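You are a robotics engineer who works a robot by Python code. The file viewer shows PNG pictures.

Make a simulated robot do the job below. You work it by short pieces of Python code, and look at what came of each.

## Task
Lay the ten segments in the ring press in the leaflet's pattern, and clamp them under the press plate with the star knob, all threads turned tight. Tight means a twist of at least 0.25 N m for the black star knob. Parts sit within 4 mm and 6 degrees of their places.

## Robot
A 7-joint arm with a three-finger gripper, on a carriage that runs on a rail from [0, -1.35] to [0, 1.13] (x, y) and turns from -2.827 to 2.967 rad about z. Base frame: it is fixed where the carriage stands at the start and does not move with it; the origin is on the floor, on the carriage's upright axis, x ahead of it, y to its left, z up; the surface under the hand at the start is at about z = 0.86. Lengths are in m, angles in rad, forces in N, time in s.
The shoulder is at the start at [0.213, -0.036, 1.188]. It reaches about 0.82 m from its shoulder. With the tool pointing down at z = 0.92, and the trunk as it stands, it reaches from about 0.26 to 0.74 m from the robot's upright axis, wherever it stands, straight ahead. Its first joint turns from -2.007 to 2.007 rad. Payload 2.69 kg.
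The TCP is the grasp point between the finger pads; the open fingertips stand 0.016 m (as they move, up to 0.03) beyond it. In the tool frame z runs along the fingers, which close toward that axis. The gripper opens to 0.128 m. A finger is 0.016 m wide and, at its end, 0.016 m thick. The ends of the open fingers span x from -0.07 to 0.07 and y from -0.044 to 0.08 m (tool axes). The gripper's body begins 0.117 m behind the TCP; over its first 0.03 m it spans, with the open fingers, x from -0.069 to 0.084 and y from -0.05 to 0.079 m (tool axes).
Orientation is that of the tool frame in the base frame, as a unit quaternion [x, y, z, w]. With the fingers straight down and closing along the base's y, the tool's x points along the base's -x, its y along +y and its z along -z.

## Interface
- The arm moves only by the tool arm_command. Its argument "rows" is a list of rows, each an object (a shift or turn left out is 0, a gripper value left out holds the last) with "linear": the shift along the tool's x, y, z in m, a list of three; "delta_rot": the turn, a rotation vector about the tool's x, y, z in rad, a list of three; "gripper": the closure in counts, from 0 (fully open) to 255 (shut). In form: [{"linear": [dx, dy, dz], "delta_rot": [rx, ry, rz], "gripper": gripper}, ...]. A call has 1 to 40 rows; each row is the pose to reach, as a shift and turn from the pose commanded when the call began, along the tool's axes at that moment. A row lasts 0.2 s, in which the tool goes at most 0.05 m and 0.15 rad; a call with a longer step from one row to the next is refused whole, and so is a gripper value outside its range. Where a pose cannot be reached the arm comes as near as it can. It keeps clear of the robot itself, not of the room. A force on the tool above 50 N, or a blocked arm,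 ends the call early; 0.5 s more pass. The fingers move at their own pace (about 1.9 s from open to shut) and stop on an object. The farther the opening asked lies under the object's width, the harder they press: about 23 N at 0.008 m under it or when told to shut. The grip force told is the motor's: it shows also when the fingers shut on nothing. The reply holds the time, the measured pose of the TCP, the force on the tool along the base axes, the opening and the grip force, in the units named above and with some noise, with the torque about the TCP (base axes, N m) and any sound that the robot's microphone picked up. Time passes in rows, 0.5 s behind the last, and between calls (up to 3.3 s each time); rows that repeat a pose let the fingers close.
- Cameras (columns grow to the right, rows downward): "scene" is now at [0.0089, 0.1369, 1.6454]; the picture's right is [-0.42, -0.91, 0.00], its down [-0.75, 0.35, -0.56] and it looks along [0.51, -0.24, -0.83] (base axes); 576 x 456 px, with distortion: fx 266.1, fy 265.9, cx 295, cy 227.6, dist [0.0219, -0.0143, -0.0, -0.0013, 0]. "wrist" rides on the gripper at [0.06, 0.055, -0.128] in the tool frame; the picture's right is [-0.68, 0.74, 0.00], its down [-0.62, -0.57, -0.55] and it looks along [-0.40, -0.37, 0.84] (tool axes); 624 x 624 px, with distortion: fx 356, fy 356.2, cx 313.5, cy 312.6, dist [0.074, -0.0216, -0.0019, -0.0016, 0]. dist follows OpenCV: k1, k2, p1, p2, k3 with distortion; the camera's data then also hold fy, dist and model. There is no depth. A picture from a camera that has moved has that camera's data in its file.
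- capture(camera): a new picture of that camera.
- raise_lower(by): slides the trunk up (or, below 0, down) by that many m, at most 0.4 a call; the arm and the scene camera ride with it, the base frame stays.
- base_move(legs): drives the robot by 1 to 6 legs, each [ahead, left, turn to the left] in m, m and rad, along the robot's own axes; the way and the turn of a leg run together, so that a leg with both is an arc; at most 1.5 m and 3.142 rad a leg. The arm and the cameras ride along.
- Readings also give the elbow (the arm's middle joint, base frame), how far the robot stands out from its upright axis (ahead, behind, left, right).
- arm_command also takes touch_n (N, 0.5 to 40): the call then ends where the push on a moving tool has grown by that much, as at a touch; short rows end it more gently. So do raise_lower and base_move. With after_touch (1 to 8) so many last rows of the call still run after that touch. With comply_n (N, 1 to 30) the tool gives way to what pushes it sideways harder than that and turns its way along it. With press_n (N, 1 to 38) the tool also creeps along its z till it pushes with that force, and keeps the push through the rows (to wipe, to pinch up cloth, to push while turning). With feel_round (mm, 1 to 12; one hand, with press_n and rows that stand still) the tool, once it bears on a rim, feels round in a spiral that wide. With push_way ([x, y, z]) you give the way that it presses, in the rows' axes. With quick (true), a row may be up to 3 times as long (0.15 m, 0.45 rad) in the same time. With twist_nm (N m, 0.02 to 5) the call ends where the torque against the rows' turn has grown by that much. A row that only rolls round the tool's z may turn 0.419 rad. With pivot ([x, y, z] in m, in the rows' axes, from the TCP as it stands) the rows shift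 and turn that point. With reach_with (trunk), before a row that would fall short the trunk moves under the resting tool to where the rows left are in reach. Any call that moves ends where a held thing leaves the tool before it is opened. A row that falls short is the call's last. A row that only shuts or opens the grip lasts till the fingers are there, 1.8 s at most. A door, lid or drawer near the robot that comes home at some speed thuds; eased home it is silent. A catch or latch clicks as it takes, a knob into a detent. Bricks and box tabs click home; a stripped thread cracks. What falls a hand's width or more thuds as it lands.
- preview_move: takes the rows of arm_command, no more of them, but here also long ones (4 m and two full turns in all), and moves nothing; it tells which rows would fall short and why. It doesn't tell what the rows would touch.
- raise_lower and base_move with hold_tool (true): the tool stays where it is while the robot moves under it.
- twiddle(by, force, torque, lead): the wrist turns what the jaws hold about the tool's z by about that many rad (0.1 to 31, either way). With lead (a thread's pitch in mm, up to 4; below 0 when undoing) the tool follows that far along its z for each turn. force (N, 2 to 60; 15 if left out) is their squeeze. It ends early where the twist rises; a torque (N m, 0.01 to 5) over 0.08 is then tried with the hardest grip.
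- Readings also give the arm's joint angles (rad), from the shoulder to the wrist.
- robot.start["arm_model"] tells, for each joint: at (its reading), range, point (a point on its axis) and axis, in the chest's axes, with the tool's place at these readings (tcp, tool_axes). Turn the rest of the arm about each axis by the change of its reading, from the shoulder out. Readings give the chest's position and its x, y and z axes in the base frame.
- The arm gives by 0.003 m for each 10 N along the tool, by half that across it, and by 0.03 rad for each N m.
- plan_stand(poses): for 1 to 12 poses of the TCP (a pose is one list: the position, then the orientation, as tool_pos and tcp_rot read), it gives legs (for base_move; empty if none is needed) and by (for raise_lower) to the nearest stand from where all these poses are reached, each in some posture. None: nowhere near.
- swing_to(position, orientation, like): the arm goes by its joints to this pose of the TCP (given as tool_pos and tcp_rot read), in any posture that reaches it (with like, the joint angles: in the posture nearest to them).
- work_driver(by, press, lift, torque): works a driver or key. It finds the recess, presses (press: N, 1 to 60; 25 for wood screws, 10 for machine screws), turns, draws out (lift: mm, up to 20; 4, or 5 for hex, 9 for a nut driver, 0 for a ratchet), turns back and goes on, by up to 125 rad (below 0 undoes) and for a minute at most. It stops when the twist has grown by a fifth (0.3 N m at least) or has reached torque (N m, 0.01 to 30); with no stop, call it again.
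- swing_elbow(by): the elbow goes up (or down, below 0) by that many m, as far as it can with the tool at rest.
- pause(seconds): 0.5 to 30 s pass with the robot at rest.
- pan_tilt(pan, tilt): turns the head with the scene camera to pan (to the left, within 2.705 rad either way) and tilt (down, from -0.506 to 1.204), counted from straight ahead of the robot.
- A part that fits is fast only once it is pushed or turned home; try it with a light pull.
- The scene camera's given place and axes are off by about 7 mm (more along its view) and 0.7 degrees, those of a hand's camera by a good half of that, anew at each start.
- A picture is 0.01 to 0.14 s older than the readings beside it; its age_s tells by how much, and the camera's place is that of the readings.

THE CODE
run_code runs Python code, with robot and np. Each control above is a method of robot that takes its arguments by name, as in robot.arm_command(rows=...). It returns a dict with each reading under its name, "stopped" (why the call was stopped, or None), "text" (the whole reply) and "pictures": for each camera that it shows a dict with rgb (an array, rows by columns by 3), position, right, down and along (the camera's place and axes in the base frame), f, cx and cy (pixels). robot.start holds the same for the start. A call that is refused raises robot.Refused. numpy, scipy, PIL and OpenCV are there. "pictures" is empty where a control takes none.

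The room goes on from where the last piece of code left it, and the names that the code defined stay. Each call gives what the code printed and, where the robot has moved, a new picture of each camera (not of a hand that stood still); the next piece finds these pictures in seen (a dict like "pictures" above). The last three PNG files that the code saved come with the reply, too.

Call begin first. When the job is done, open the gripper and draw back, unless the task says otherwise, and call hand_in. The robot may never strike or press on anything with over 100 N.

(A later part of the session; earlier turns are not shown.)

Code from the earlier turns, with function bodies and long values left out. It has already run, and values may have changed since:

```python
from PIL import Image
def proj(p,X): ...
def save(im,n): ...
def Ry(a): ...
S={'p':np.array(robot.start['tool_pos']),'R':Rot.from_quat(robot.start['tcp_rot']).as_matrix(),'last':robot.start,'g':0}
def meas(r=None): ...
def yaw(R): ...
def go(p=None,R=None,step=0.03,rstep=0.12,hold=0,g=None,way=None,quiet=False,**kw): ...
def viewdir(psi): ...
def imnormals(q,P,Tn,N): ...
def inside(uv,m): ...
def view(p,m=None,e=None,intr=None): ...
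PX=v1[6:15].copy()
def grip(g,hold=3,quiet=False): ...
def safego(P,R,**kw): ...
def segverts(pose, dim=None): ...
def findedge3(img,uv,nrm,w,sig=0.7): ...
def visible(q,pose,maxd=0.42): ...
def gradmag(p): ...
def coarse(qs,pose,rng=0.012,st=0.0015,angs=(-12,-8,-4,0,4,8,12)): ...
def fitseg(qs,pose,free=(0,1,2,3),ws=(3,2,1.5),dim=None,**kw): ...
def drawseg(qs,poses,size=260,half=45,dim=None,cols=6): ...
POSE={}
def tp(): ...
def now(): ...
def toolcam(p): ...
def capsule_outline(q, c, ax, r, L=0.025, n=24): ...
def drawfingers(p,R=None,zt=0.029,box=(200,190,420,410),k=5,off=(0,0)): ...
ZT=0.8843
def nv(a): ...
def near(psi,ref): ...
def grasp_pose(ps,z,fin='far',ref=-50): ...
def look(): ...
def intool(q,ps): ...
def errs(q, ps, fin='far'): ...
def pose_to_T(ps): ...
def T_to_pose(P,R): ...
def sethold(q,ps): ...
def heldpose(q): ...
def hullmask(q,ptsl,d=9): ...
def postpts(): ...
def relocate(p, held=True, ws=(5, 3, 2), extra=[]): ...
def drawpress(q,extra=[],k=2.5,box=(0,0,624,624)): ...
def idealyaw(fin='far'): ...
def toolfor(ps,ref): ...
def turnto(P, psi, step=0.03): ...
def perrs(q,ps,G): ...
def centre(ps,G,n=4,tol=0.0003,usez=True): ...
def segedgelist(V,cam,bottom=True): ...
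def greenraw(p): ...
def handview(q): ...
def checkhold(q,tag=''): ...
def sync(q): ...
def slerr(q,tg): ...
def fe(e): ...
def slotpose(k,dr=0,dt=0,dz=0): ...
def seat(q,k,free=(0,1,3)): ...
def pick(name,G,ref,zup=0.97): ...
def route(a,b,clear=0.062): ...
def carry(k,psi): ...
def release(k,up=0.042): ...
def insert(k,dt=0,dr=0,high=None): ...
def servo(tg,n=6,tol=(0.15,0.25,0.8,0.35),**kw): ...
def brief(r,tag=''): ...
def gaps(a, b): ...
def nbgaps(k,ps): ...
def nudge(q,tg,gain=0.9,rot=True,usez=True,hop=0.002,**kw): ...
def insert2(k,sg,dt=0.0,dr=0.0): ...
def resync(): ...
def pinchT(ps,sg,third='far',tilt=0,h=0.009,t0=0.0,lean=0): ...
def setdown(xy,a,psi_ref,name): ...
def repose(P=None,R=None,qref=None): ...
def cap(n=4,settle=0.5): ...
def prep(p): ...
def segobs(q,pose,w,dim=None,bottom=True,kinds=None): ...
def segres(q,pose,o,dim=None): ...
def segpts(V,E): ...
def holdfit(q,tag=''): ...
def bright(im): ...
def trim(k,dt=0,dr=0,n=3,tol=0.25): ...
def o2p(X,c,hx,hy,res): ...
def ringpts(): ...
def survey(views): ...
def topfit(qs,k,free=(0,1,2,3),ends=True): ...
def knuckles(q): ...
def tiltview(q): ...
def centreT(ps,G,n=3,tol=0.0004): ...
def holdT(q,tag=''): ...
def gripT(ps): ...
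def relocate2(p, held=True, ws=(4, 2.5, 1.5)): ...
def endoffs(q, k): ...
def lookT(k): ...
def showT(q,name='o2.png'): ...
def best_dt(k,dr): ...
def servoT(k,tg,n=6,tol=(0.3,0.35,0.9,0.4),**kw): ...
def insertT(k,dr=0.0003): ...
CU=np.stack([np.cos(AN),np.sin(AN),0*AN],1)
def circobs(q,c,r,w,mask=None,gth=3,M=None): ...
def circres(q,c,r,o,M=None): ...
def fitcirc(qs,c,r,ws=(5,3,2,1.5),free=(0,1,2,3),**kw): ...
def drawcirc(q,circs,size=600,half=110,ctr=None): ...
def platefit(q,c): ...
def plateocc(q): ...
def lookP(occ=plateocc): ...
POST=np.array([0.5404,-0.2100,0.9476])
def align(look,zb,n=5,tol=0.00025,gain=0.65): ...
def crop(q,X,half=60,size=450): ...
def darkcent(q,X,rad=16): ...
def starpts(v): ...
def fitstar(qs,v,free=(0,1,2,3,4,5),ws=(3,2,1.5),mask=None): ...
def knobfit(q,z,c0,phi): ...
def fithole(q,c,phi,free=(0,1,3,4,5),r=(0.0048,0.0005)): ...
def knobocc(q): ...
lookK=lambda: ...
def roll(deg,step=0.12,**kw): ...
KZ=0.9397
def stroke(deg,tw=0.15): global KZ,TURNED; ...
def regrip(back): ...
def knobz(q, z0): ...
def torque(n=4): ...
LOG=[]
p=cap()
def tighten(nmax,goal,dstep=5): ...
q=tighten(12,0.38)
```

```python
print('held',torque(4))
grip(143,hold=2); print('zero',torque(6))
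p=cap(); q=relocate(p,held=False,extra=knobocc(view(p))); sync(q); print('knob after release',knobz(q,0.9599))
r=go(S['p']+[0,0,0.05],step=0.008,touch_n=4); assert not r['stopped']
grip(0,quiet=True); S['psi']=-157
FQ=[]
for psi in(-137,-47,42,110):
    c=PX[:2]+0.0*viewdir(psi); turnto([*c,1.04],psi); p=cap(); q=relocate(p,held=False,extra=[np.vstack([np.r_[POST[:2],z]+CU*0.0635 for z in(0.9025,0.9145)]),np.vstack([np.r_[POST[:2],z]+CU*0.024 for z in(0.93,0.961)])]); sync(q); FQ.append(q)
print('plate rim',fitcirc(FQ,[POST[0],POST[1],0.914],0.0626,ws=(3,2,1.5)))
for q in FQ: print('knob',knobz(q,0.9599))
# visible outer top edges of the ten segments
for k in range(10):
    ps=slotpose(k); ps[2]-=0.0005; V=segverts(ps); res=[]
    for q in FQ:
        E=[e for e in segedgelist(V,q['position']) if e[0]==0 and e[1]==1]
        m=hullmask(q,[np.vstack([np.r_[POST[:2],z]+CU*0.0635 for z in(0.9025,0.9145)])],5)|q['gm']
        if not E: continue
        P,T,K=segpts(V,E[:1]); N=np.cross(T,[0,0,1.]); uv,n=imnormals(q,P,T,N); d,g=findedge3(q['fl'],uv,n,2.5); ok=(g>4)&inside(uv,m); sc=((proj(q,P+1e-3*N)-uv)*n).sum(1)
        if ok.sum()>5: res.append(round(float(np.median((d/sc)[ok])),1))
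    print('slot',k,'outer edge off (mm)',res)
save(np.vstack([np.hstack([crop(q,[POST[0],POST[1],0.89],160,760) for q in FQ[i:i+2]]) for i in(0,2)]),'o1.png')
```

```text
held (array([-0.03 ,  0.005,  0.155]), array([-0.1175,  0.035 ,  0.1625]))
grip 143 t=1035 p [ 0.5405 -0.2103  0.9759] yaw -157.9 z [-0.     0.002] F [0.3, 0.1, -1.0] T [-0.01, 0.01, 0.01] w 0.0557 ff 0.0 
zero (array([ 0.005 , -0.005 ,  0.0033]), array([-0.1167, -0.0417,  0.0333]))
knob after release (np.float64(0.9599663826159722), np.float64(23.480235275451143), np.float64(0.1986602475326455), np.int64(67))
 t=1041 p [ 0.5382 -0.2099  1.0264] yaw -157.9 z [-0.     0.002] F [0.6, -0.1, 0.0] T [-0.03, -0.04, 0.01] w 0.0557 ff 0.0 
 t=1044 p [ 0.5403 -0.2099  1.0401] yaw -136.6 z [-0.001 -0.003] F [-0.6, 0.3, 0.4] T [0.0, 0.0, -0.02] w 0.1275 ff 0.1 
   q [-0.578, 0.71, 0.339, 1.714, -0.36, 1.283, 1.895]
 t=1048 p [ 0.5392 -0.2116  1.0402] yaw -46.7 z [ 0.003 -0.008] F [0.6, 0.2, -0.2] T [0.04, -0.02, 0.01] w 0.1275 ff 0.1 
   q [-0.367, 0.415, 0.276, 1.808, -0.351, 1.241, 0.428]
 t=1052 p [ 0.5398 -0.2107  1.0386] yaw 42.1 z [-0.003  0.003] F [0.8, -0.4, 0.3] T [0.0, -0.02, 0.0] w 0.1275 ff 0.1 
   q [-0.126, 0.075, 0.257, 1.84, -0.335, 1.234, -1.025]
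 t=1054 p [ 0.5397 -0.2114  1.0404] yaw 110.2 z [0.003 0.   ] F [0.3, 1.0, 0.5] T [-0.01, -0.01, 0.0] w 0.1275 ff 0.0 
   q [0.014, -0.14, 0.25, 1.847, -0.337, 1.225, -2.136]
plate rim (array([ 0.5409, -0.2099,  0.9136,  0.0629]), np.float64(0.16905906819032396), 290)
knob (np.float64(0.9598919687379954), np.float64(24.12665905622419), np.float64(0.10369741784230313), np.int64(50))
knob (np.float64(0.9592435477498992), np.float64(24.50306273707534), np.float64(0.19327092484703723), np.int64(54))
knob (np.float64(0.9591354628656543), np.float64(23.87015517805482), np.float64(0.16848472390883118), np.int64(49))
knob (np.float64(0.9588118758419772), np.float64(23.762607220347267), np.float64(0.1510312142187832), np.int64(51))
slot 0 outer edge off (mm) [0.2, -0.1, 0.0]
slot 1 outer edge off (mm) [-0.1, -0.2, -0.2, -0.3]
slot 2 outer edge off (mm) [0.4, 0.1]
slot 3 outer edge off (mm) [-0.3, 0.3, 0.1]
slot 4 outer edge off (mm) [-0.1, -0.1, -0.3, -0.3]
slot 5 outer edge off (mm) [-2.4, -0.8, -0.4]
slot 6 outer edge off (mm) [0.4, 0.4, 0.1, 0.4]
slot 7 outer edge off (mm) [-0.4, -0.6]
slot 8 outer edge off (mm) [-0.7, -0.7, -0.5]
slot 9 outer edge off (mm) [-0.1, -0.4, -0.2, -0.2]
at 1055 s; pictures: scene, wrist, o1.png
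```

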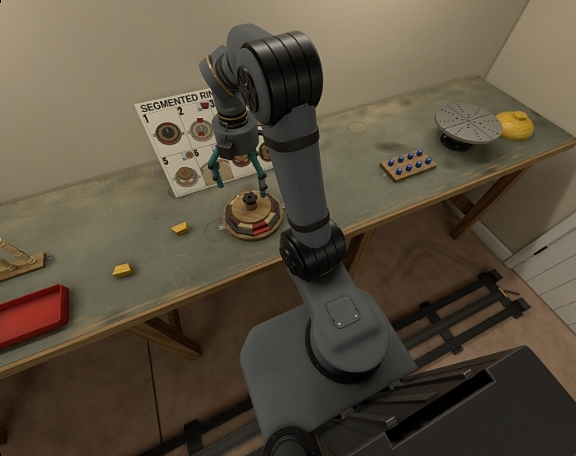

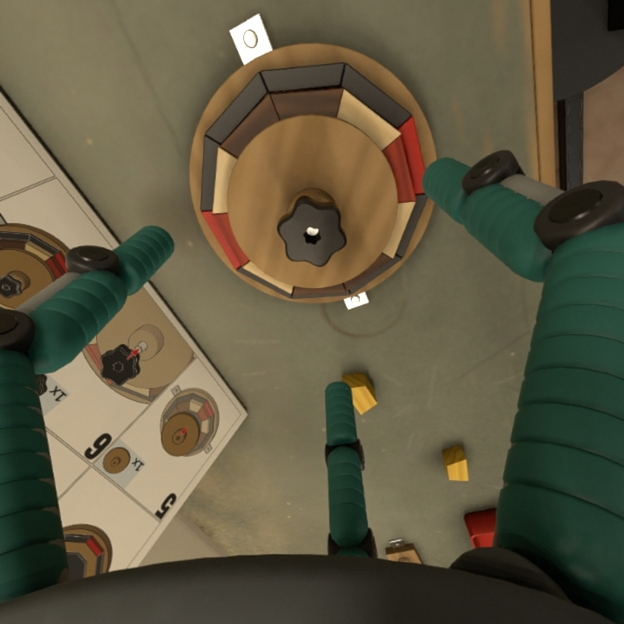

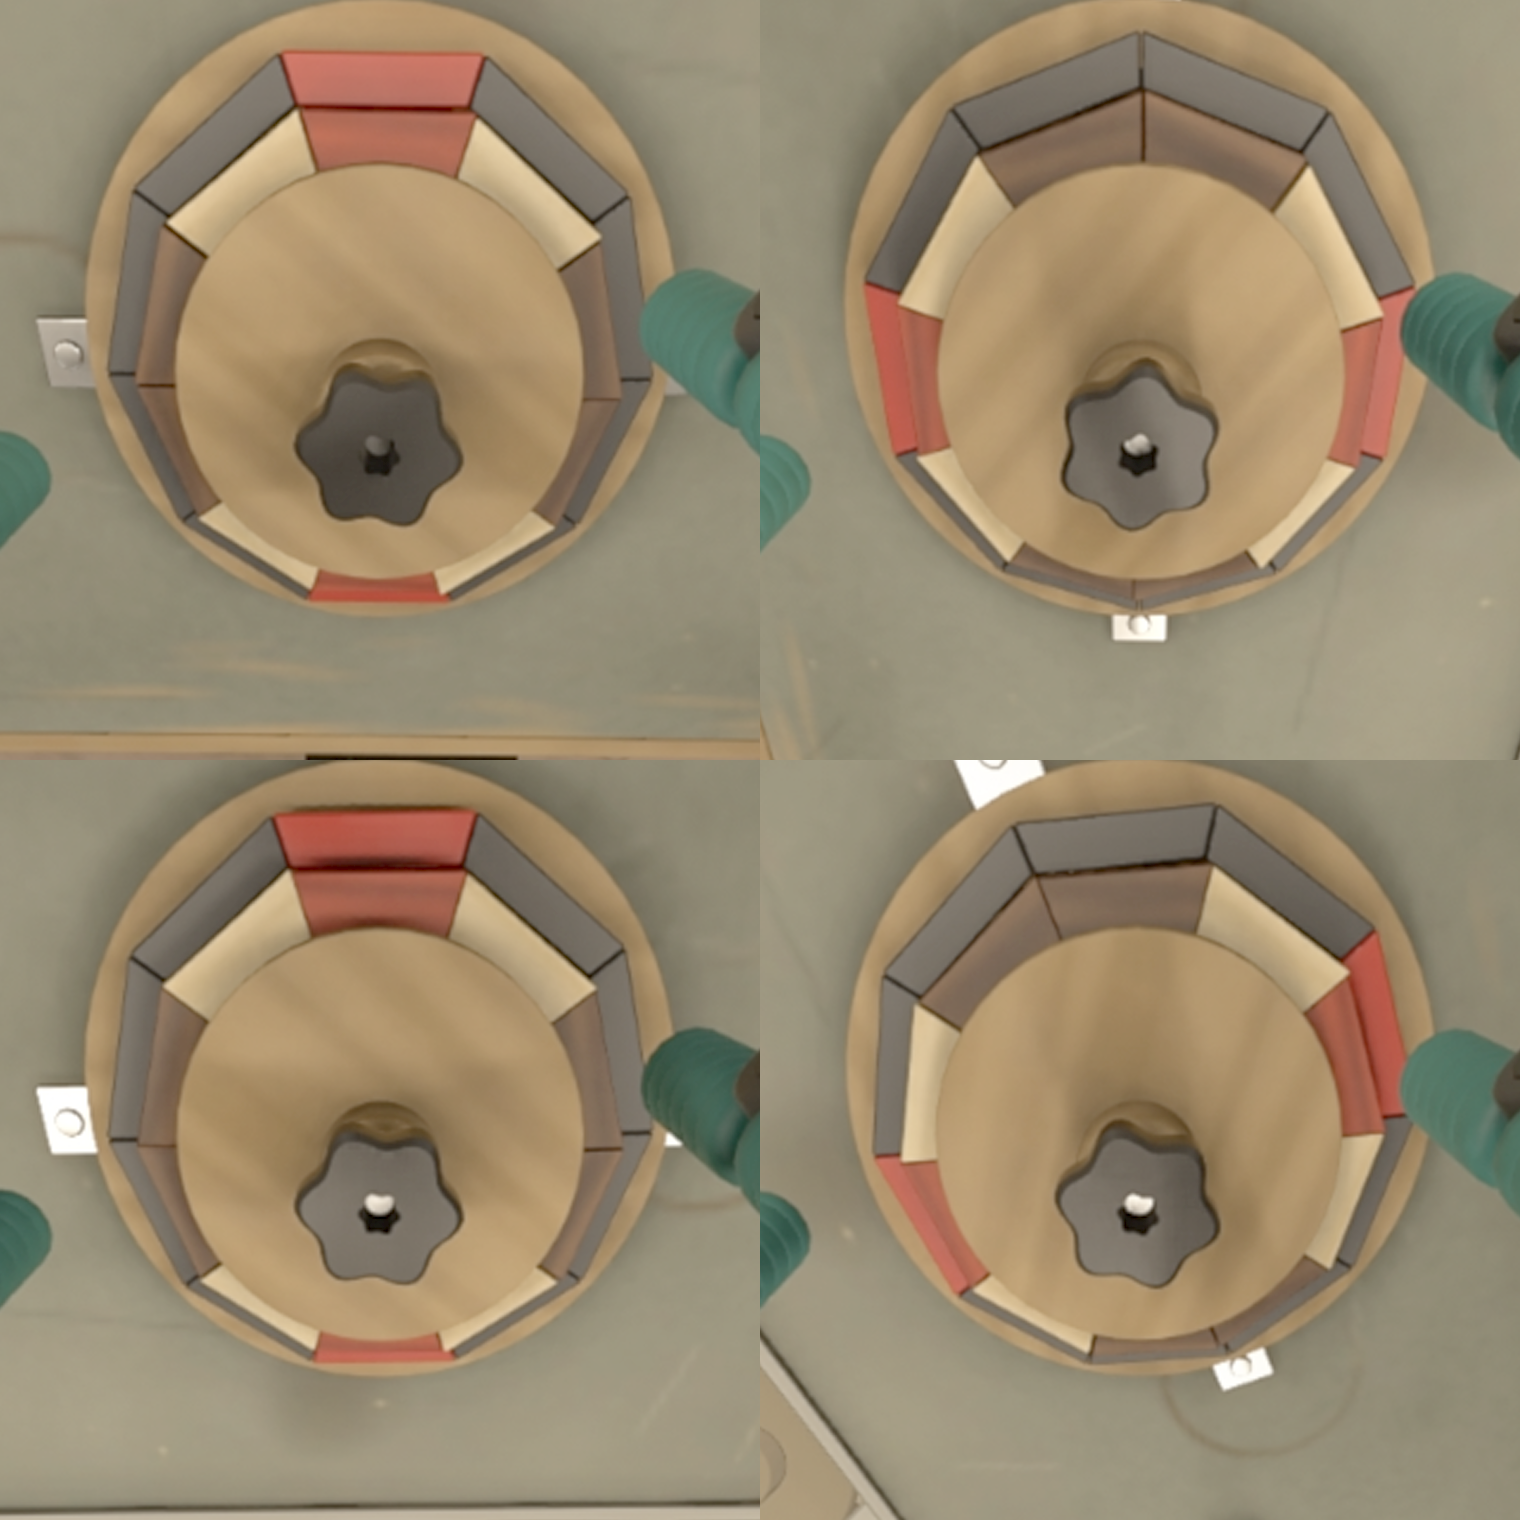

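```python
turnto([0.50,-0.02,1.06],100); q=resync()
for k in('Y1','Y2'):
    ps=POSE[k].copy(); ps[2]=ZT; ps,ob,s=fitseg([q],ps,free=(0,1,3)); print(k,'moved mm',((ps-POSE[k])[:2]*1e3).round(1),'deg %.1f'%np.degrees(ps[3]-POSE[k][3]),'res %.2f n=%d'%(np.median(abs(s.fun)),len(s.fun)))
turnto([0.46,-0.40,1.10],60)
Image.fromarray(robot.capture(camera='scene')['pictures']['scene']['rgb']).resize((1728,1368),Image.LANCZOS).save('s0.png')
```

```text
t=1057 p [ 0.5001 -0.0194  1.0606] yaw 99.8 z [ 0.003 -0.005] F [0.4, 1.2, 1.3] T [-0.01, 0.03, 0.01] w 0.1275 ff 0.1 
   q [-0.337, -0.215, 0.283, 1.703, -0.391, 1.365, -1.574]
Y1 moved mm [ 0.5 -0.6] deg -0.1 res 0.17 n=69
Y2 moved mm [ 0.6 -0.8] deg -0.1 res 0.13 n=58
 t=1060 p [ 0.4609 -0.4003  1.0981] yaw 60.1 z [-0.005  0.001] F [0.2, 0.7, 0.1] T [-0.01, -0.01, 0.01] w 0.1275 ff 0.0 
   q [0.323, 0.065, 0.023, 1.887, -0.424, 1.468, -1.861]
at 1060 s; pictures: scene, wrist, s0.png
```

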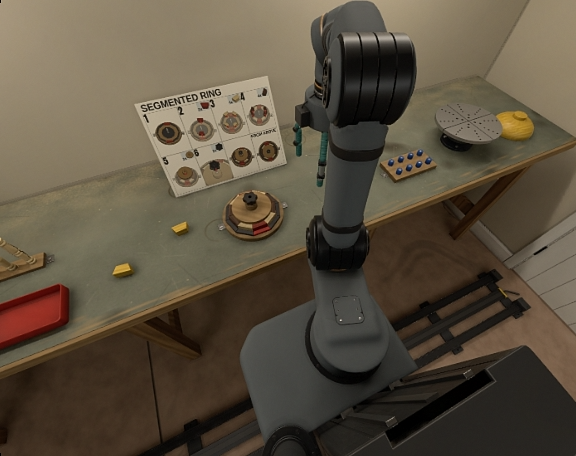

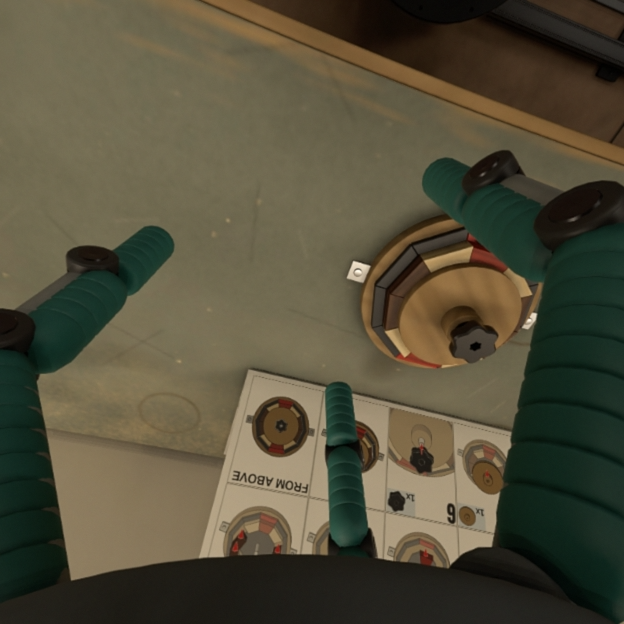

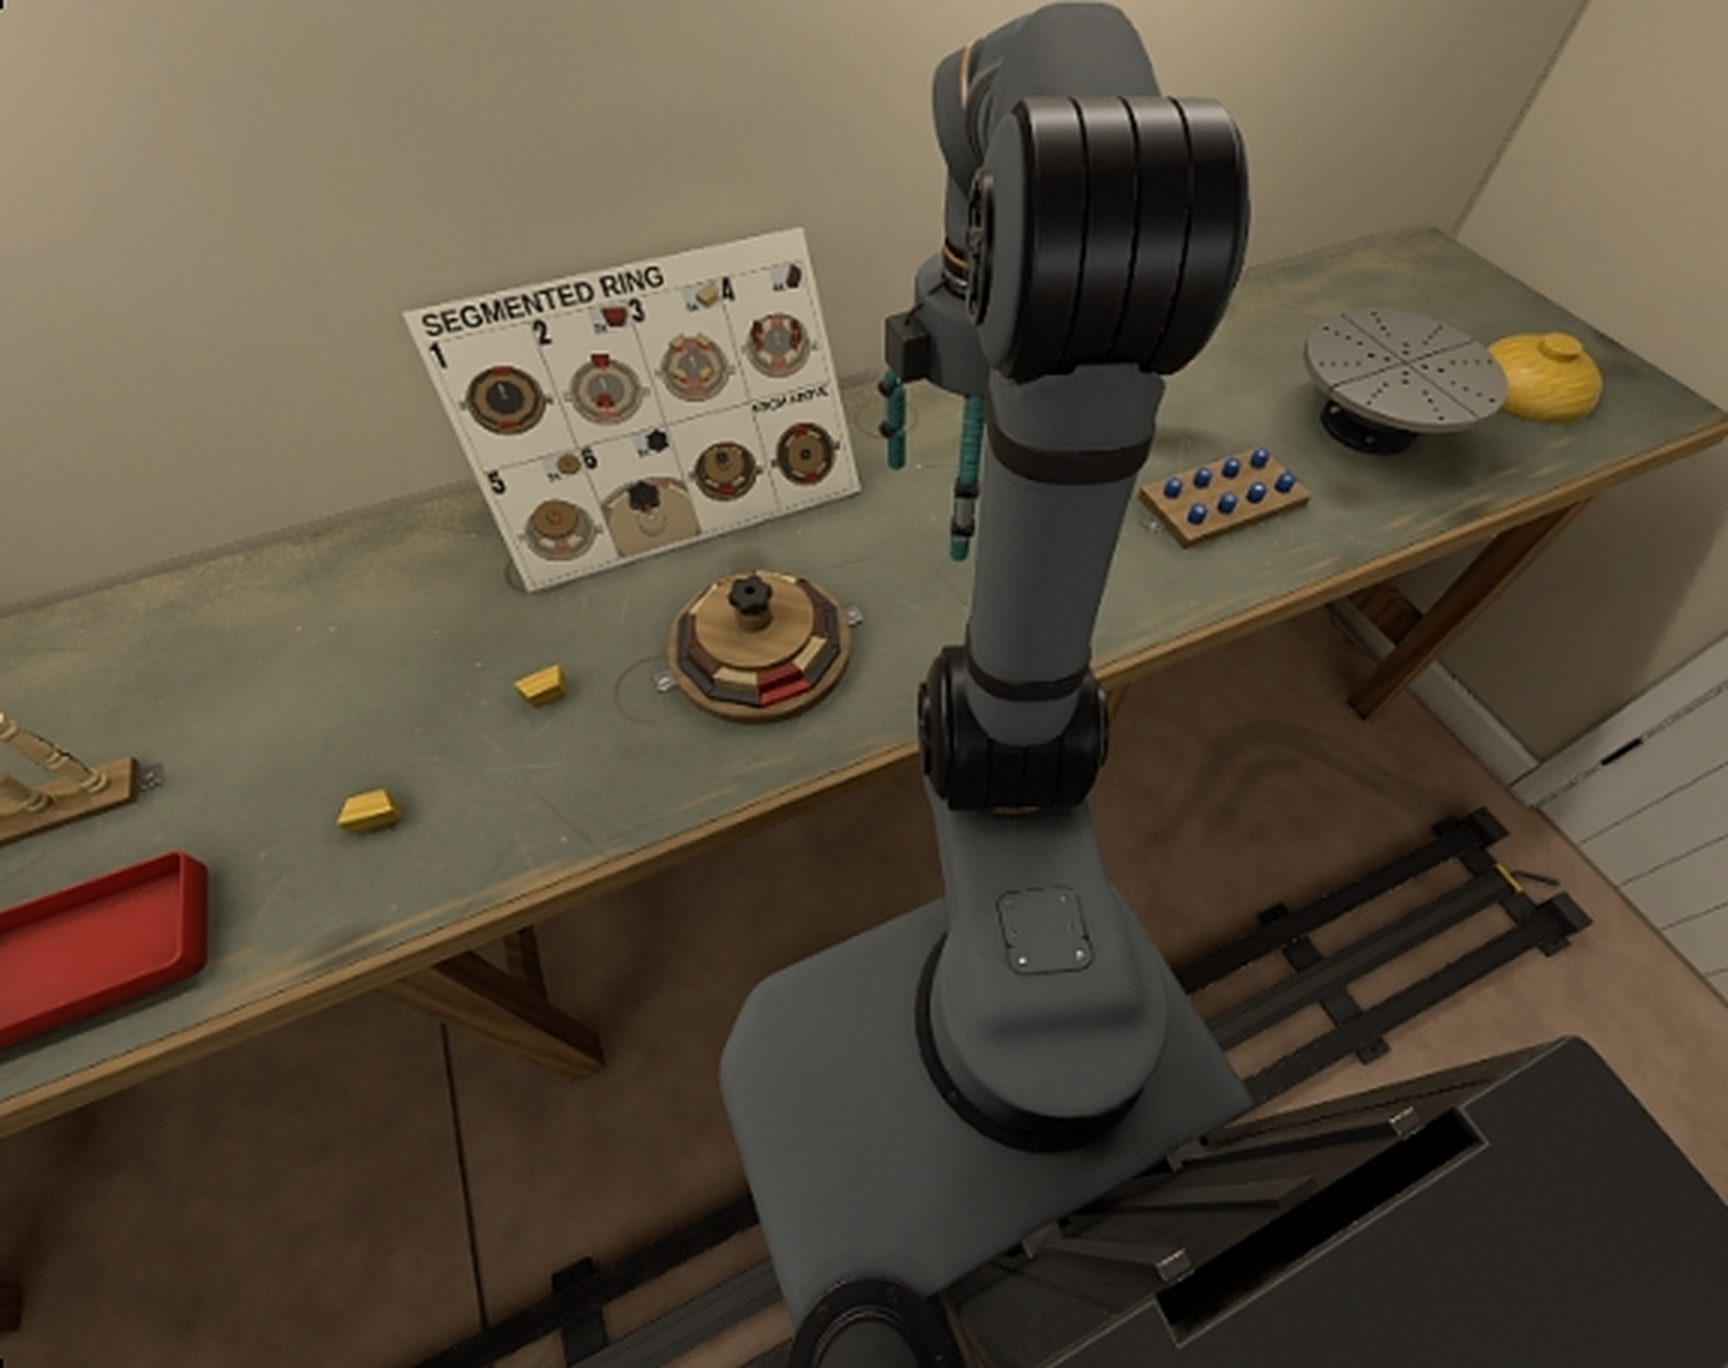

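Request:
hand_in()

```text
Handed in.
```

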